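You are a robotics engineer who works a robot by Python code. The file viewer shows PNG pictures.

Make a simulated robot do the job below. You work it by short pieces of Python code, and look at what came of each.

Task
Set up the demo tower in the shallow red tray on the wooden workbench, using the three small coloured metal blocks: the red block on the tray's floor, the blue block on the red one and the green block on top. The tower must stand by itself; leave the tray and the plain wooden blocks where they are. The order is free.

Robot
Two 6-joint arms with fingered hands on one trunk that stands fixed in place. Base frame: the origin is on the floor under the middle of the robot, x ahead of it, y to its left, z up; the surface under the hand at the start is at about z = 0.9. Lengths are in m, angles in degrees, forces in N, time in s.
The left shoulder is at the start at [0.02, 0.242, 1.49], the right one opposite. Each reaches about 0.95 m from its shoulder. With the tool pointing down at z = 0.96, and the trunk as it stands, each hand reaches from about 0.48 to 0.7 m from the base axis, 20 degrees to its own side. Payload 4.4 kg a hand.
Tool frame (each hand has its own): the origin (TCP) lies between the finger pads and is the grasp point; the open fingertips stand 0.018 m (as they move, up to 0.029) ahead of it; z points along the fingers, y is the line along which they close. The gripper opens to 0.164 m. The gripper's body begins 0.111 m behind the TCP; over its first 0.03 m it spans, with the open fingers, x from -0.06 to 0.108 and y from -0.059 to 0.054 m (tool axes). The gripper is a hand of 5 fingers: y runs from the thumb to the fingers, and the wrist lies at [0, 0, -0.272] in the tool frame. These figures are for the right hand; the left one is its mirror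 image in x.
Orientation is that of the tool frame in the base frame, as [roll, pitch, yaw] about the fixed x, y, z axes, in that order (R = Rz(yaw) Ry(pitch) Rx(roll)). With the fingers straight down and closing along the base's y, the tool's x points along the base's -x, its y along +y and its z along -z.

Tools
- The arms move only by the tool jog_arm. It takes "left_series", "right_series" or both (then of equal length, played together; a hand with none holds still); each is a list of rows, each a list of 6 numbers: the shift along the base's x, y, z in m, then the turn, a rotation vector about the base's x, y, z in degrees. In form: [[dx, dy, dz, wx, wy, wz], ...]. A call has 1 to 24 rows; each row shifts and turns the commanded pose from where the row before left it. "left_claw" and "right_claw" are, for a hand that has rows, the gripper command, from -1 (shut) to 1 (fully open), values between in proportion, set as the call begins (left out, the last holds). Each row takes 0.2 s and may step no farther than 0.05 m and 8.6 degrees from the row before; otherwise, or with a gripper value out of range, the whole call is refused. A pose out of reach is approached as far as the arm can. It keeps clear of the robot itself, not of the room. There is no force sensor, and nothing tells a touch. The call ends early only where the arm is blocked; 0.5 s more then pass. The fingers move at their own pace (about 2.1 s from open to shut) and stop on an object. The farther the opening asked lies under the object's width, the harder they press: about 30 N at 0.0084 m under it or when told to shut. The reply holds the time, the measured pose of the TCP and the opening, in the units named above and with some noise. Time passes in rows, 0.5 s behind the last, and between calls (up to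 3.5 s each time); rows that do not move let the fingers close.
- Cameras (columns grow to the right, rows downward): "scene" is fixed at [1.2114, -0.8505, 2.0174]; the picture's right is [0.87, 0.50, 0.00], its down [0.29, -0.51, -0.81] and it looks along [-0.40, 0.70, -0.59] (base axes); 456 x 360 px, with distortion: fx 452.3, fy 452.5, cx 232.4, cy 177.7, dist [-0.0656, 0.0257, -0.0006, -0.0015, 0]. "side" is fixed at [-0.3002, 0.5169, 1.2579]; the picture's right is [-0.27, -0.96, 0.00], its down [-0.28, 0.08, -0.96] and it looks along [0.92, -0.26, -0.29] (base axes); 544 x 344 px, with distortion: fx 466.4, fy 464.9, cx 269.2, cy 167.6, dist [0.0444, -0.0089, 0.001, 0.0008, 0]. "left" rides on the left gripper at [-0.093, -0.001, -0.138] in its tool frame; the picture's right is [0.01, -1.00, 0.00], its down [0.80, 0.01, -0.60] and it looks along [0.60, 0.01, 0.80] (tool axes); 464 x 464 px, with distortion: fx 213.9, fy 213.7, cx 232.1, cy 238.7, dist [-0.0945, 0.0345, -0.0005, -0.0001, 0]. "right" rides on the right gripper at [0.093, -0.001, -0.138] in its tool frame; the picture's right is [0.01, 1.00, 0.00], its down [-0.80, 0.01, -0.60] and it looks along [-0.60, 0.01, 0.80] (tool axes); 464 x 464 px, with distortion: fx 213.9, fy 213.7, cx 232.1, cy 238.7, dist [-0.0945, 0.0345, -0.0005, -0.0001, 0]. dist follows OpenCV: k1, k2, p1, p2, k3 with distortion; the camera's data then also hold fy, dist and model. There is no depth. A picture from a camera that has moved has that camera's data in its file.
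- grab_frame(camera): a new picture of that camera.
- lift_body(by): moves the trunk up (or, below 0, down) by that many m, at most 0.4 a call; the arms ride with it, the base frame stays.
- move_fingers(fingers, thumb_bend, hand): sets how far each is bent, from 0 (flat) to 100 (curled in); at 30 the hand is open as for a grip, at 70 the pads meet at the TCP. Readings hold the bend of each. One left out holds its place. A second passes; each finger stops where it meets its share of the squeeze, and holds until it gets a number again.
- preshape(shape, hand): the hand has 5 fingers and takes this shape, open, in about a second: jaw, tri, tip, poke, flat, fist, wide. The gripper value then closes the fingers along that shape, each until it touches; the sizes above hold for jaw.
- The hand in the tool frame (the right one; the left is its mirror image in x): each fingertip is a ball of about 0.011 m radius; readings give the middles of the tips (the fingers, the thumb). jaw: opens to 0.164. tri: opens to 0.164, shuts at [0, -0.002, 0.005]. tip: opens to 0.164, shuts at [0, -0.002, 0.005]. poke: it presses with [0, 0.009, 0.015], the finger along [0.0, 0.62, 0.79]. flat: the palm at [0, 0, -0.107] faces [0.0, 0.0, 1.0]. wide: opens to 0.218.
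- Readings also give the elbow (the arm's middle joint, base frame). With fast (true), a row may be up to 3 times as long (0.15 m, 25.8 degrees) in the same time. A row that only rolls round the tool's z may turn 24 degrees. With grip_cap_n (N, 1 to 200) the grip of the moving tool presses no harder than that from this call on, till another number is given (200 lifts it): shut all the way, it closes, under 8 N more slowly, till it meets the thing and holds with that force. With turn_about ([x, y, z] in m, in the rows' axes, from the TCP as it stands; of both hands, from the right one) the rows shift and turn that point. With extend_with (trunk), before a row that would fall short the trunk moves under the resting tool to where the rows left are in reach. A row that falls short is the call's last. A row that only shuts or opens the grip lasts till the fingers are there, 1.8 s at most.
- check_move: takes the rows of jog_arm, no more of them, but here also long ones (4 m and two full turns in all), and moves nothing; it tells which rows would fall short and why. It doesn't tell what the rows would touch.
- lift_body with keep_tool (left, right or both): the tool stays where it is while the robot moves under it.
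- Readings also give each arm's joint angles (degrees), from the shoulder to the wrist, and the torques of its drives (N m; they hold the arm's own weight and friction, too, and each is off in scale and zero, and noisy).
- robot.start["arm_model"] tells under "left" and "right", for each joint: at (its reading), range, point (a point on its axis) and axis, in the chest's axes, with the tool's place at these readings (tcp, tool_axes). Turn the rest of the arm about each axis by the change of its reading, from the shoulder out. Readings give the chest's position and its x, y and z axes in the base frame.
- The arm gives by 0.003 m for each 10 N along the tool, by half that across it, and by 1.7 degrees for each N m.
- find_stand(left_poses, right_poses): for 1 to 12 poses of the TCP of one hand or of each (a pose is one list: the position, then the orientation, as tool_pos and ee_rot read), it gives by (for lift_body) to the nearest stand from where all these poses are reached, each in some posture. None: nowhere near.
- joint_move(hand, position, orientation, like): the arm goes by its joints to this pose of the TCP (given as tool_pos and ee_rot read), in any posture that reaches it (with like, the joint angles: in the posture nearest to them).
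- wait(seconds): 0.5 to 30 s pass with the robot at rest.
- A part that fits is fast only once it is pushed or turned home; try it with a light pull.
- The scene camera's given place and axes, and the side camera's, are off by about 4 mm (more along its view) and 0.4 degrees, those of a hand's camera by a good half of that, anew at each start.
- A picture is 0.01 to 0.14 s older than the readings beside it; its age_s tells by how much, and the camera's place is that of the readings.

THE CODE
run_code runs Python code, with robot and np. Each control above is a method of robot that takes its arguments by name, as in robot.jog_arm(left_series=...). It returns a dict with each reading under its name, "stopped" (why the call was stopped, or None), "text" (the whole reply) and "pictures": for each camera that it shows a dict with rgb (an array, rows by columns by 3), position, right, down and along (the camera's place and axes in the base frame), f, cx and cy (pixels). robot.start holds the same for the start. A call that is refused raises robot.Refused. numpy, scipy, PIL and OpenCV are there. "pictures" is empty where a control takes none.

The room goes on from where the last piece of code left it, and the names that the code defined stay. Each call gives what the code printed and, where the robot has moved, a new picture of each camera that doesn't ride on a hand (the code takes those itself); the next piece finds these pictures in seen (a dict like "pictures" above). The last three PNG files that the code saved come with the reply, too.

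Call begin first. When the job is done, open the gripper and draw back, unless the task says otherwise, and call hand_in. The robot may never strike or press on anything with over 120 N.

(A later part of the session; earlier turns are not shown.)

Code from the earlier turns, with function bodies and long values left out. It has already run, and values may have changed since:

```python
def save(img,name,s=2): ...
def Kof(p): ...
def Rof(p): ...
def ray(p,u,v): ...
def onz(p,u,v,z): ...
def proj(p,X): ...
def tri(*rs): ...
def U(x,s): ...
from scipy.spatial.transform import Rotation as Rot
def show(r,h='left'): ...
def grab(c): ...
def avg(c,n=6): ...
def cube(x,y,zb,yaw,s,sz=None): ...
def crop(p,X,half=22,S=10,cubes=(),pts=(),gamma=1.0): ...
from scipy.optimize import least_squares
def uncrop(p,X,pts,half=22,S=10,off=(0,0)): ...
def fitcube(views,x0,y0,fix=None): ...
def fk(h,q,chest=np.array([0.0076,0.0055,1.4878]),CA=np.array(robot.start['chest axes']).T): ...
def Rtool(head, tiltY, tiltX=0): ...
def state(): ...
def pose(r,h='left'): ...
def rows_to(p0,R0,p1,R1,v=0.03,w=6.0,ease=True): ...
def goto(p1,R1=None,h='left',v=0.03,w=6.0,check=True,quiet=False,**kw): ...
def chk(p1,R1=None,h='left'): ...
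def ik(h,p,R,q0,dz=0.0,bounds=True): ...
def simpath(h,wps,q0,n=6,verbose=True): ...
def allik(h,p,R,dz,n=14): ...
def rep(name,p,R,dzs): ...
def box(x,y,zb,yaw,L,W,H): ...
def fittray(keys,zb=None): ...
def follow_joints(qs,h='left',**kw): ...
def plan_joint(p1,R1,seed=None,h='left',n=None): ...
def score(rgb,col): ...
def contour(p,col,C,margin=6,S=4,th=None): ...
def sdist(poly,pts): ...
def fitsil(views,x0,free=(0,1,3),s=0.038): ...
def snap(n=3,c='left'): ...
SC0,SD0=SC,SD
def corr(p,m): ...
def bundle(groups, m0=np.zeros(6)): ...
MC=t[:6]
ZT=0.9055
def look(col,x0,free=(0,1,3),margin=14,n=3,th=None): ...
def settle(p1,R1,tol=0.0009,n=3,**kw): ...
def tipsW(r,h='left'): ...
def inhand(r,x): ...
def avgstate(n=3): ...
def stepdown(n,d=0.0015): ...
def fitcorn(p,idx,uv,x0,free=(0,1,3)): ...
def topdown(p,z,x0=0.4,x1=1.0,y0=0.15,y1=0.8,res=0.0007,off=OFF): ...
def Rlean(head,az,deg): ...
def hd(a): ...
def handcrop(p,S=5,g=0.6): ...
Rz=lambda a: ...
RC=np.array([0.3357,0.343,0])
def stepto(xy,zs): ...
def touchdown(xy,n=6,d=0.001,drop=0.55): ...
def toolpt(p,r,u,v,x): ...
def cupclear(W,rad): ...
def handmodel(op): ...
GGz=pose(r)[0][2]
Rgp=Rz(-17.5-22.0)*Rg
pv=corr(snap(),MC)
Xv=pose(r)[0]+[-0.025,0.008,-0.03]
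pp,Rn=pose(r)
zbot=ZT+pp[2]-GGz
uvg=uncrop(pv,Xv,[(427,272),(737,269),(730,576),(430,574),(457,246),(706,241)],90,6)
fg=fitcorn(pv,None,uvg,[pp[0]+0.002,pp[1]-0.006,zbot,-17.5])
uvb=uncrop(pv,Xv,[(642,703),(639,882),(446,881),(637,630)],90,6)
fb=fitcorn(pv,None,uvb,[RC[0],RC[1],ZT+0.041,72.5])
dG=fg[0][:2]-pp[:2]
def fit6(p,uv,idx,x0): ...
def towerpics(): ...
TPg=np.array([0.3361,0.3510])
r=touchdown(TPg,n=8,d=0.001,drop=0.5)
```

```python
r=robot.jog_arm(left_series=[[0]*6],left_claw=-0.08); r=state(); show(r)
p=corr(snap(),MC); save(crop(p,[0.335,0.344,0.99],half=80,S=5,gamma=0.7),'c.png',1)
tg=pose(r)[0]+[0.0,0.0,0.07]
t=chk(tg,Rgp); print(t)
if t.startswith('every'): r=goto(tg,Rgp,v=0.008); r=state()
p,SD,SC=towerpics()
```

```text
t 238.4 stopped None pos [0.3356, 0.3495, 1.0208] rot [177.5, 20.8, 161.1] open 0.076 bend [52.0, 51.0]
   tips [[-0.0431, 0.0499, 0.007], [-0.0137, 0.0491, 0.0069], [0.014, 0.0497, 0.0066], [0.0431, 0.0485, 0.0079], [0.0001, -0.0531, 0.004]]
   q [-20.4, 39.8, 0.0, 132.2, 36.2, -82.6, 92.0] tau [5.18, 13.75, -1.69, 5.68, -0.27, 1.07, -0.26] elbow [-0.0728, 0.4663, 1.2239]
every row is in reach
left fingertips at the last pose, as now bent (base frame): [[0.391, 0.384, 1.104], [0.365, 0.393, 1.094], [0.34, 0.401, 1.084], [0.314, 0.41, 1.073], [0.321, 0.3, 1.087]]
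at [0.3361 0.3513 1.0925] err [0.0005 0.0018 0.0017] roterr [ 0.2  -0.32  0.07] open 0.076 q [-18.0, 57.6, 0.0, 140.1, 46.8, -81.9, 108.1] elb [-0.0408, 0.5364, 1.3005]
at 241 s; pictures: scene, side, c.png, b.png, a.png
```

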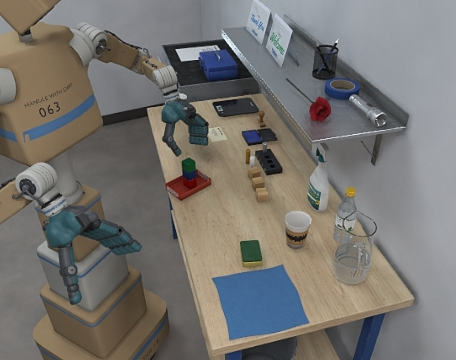

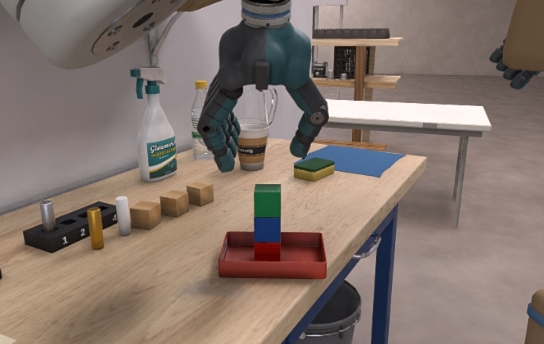

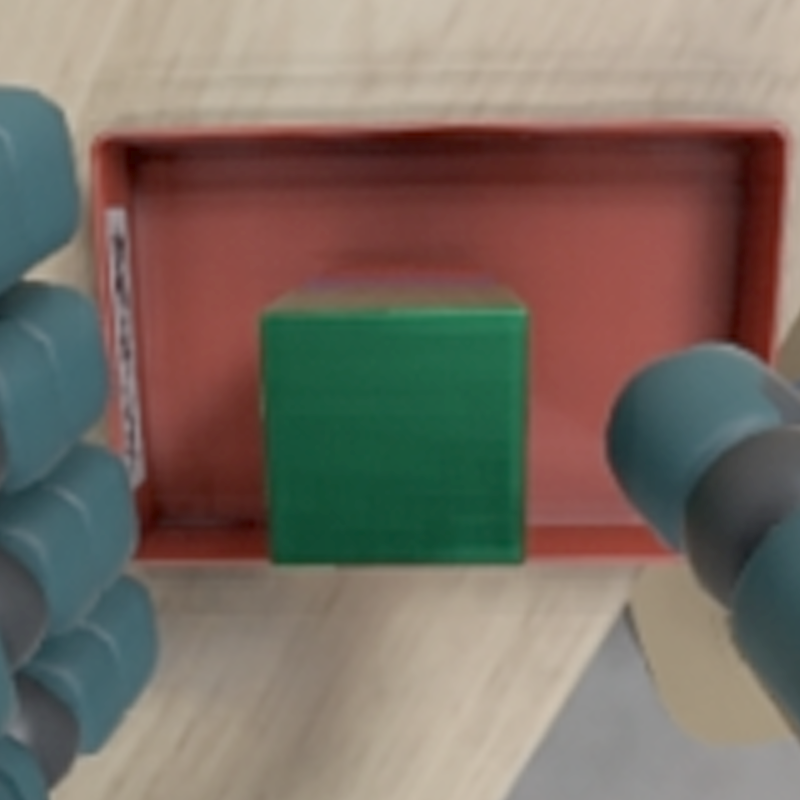

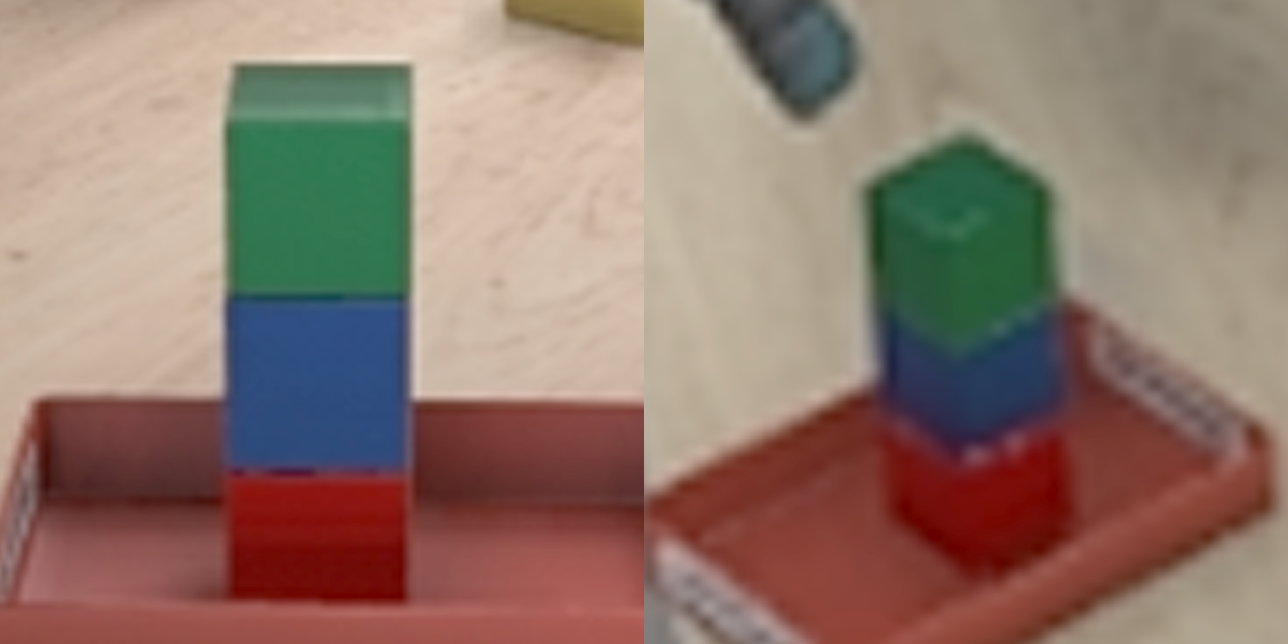

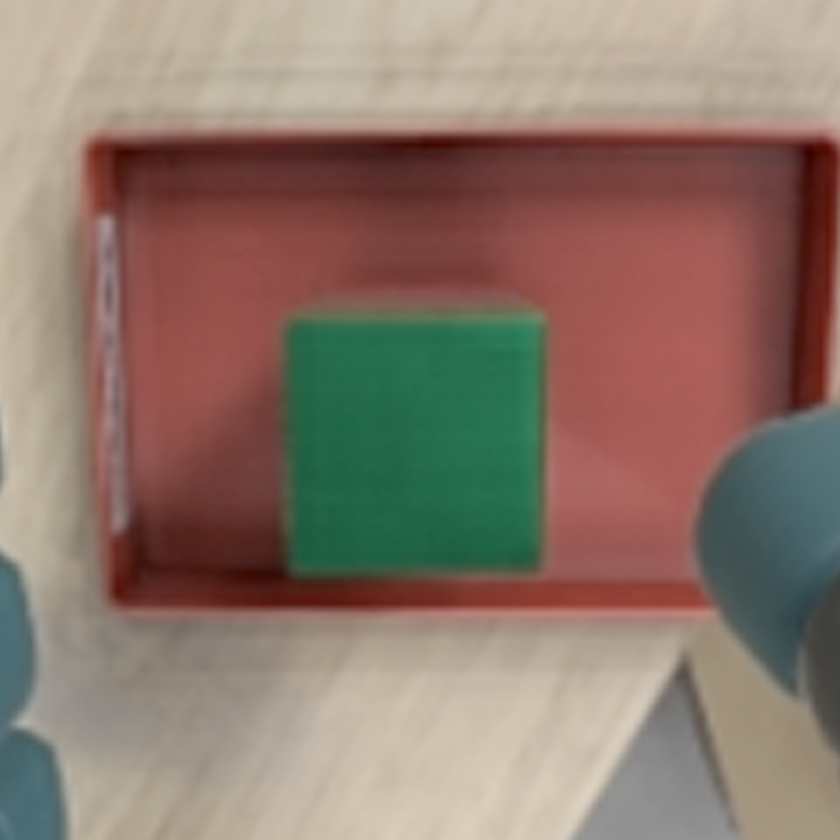

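```python
tg=[0.33,0.50,1.17]; Rf=Rlean(0,0,12)
t=chk(tg,Rf); print(t)
if t.startswith('every'):
    r=goto([0.337,0.40,1.13],Rlean(-10,-5,17),v=0.012); r=goto(tg,Rf,v=0.015,left_claw=1)
r=robot.wait(seconds=8); show(r)
SCe=avg('scene',6); SDe=avg('side',6)
d1=np.abs(SCe['rgb'].astype(int)-SC0['rgb']).max(2); d2=np.abs(SDe['rgb'].astype(int)-SD0['rgb']).max(2)
save(np.hstack([np.clip(d1[:344]*3,0,255),np.clip(d2*3,0,255)]).astype(np.uint8),'a.png',1.5)
save(SDe['rgb'],'side.png',2.2); save(SCe['rgb'],'scene.png',2.5)
```

```text
left hand would fall short: row 4, 5, 6, 7, 8 (row 4: the arm can't take that pose from this posture; short by 0.006 m and 1.0 degrees; no clear posture reaches the last pose from here; it does with the tool turned by [0.0, 15.0, 0.0] degrees about the base axes; with extend_with the robot looks for a place from which the rows are in reach)
left fingertips at the last pose, as now bent (base frame): [[0.372, 0.55, 1.172], [0.344, 0.549, 1.166], [0.317, 0.549, 1.161], [0.288, 0.549, 1.155], [0.33, 0.447, 1.167]]
t 249.4 stopped None pos [0.3372, 0.3508, 1.0925] rot [177.1, 21.2, 161.5] open 0.076 bend [52.0, 51.0]
   tips [[-0.0431, 0.0499, 0.007], [-0.0137, 0.0491, 0.0069], [0.014, 0.0497, 0.0066], [0.0431, 0.0485, 0.0079], [0.0001, -0.0531, 0.004]]
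   q [-18.0, 57.8, 0.0, 140.2, 46.9, -81.8, 108.2] tau [6.27, 16.68, -1.82, 3.75, -0.67, 0.92, -0.25] elbow [-0.0388, 0.5395, 1.3032]
at 249 s; pictures: scene, side, a.png, side.png, scene.png
```

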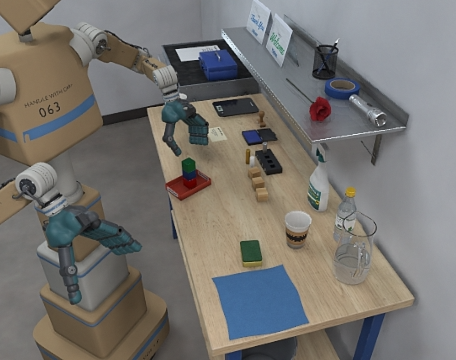

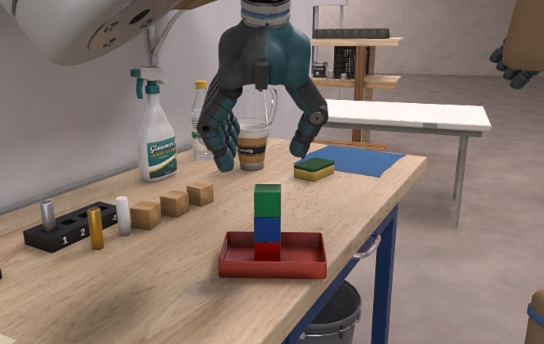

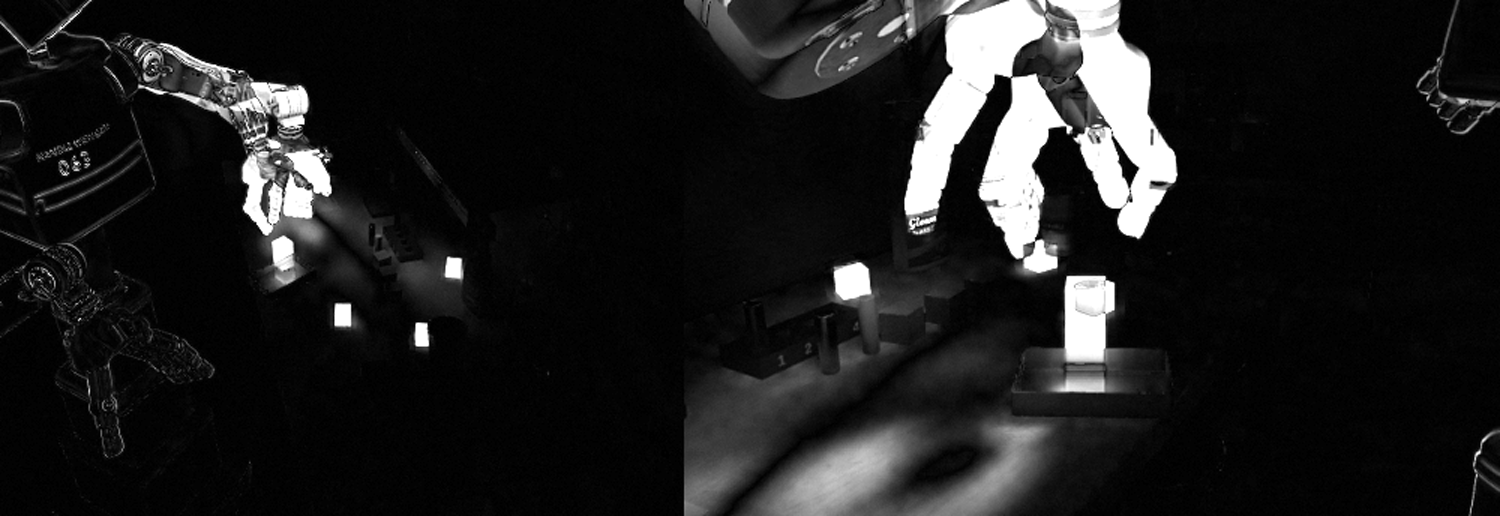

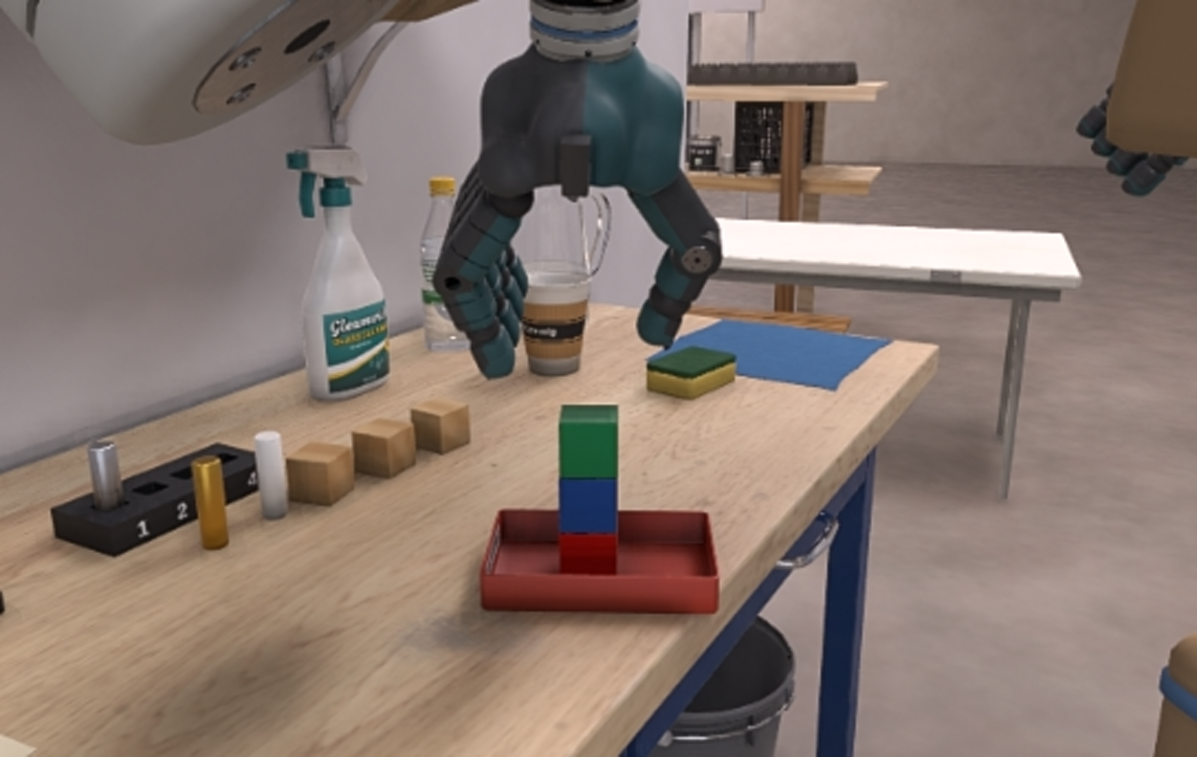

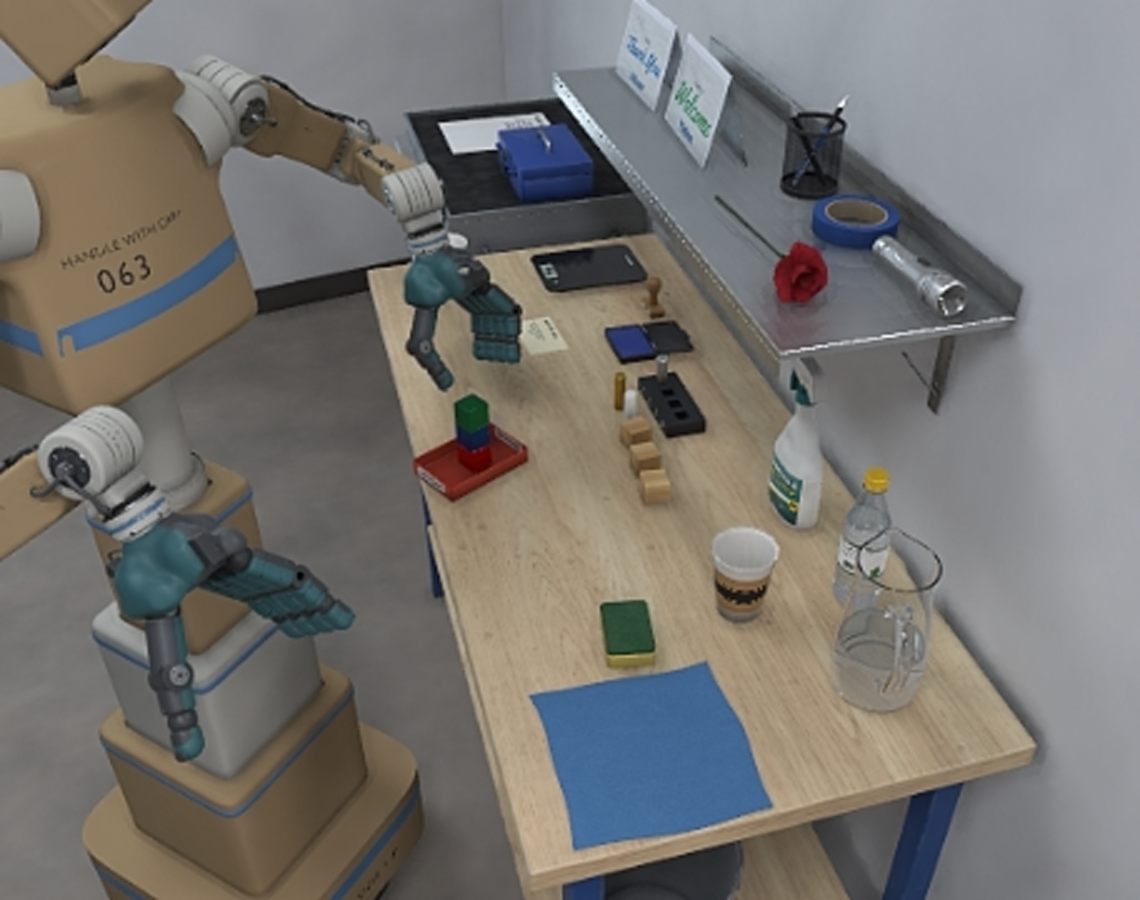

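```python
r=state()
for tg,Rf in [([0.47,0.36,1.20],Rlean(-18,-12,25)),([0.45,0.38,1.17],Rlean(-18,-12,21)),([0.45,0.38,1.14],Rlean(-18,-12,21)),([0.47,0.36,1.13],Rlean(-18,-12,21))]:
    t=chk(tg,Rf); print(tg,t[:120])
    if t.startswith('every'):
        r=goto(tg,Rf,v=0.012,left_claw=1); break
r=robot.wait(seconds=4); show(r)
SDe=avg('side',4); SCe=avg('scene',4)
save(np.hstack([crop(SDe,[0.333,0.341,0.975],half=64,S=5,gamma=0.8),crop(SCe,[0.333,0.341,0.975],half=32,S=10,gamma=0.8)]),'b.png',1)
```

```text
[0.47, 0.36, 1.2] every row is in reach
left fingertips at the last pose, as now bent (base frame): [[0.523, 0.393, 1.214], [0.498, 0.402,
at [0.4688 0.3608 1.201 ] err [-0.0012  0.0008  0.001 ] roterr [-0.29  0.26  0.15] open 0.1637 q [9.8, 60.8, 0.0, 127.3, 61.0, -92.1, 108.3] elb [0.0944, 0.5445, 1.3215]
t 258.2 stopped None pos [0.4688, 0.3609, 1.2008] rot [177.6, 24.6, 161.7] open 0.1637 bend [30.0, 28.0]
   tips [[-0.0432, 0.0938, 0.006], [-0.0141, 0.0929, 0.006], [0.0131, 0.0931, 0.0047], [0.0431, 0.0934, 0.0062], [-0.0003, -0.0953, 0.0029]]
   q [9.8, 60.8, 0.0, 127.3, 61.1, -92.1, 108.3] tau [15.93, 19.87, -1.74, 1.75, -0.76, 1.14, -0.27] elbow [0.097, 0.5472, 1.3253]
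at 258 s; pictures: scene, side, b.png
```

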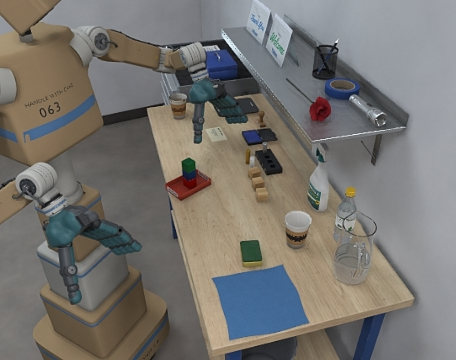

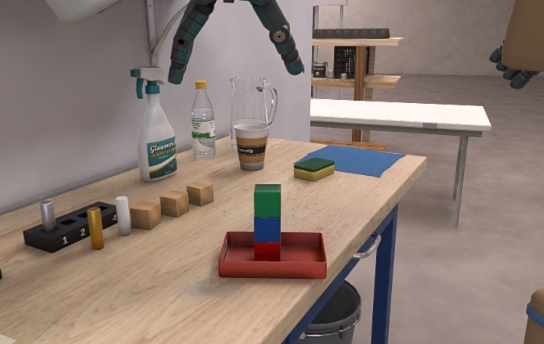

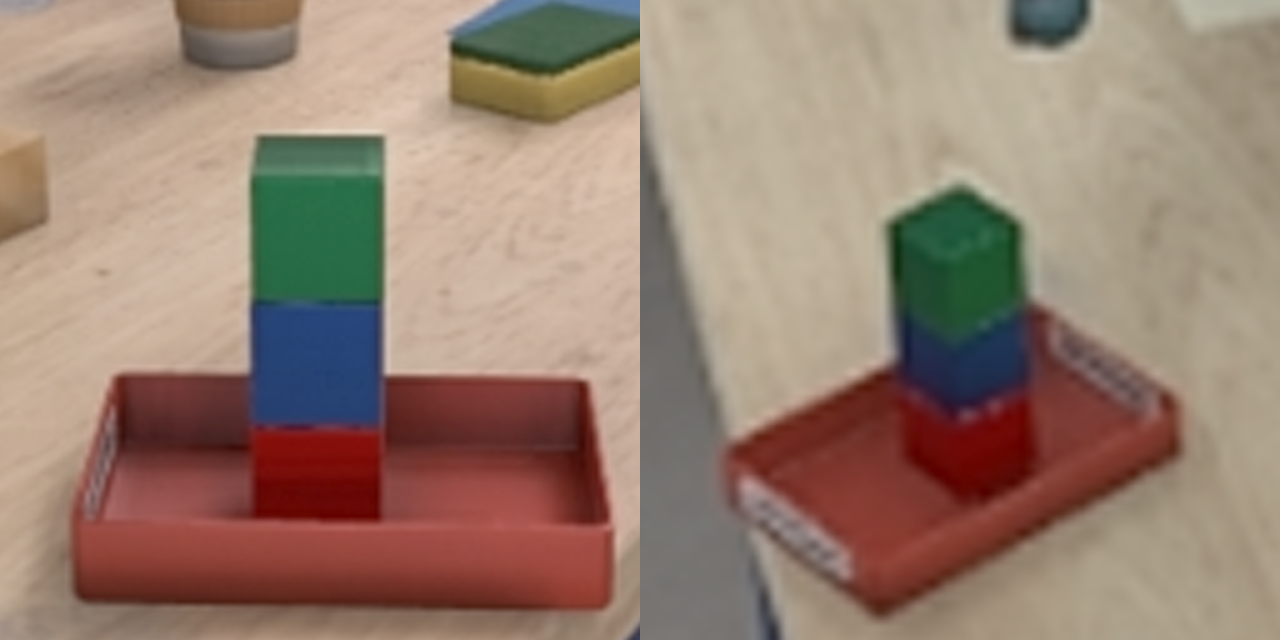

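Request:
hand_in()

```text
Handed in.
```

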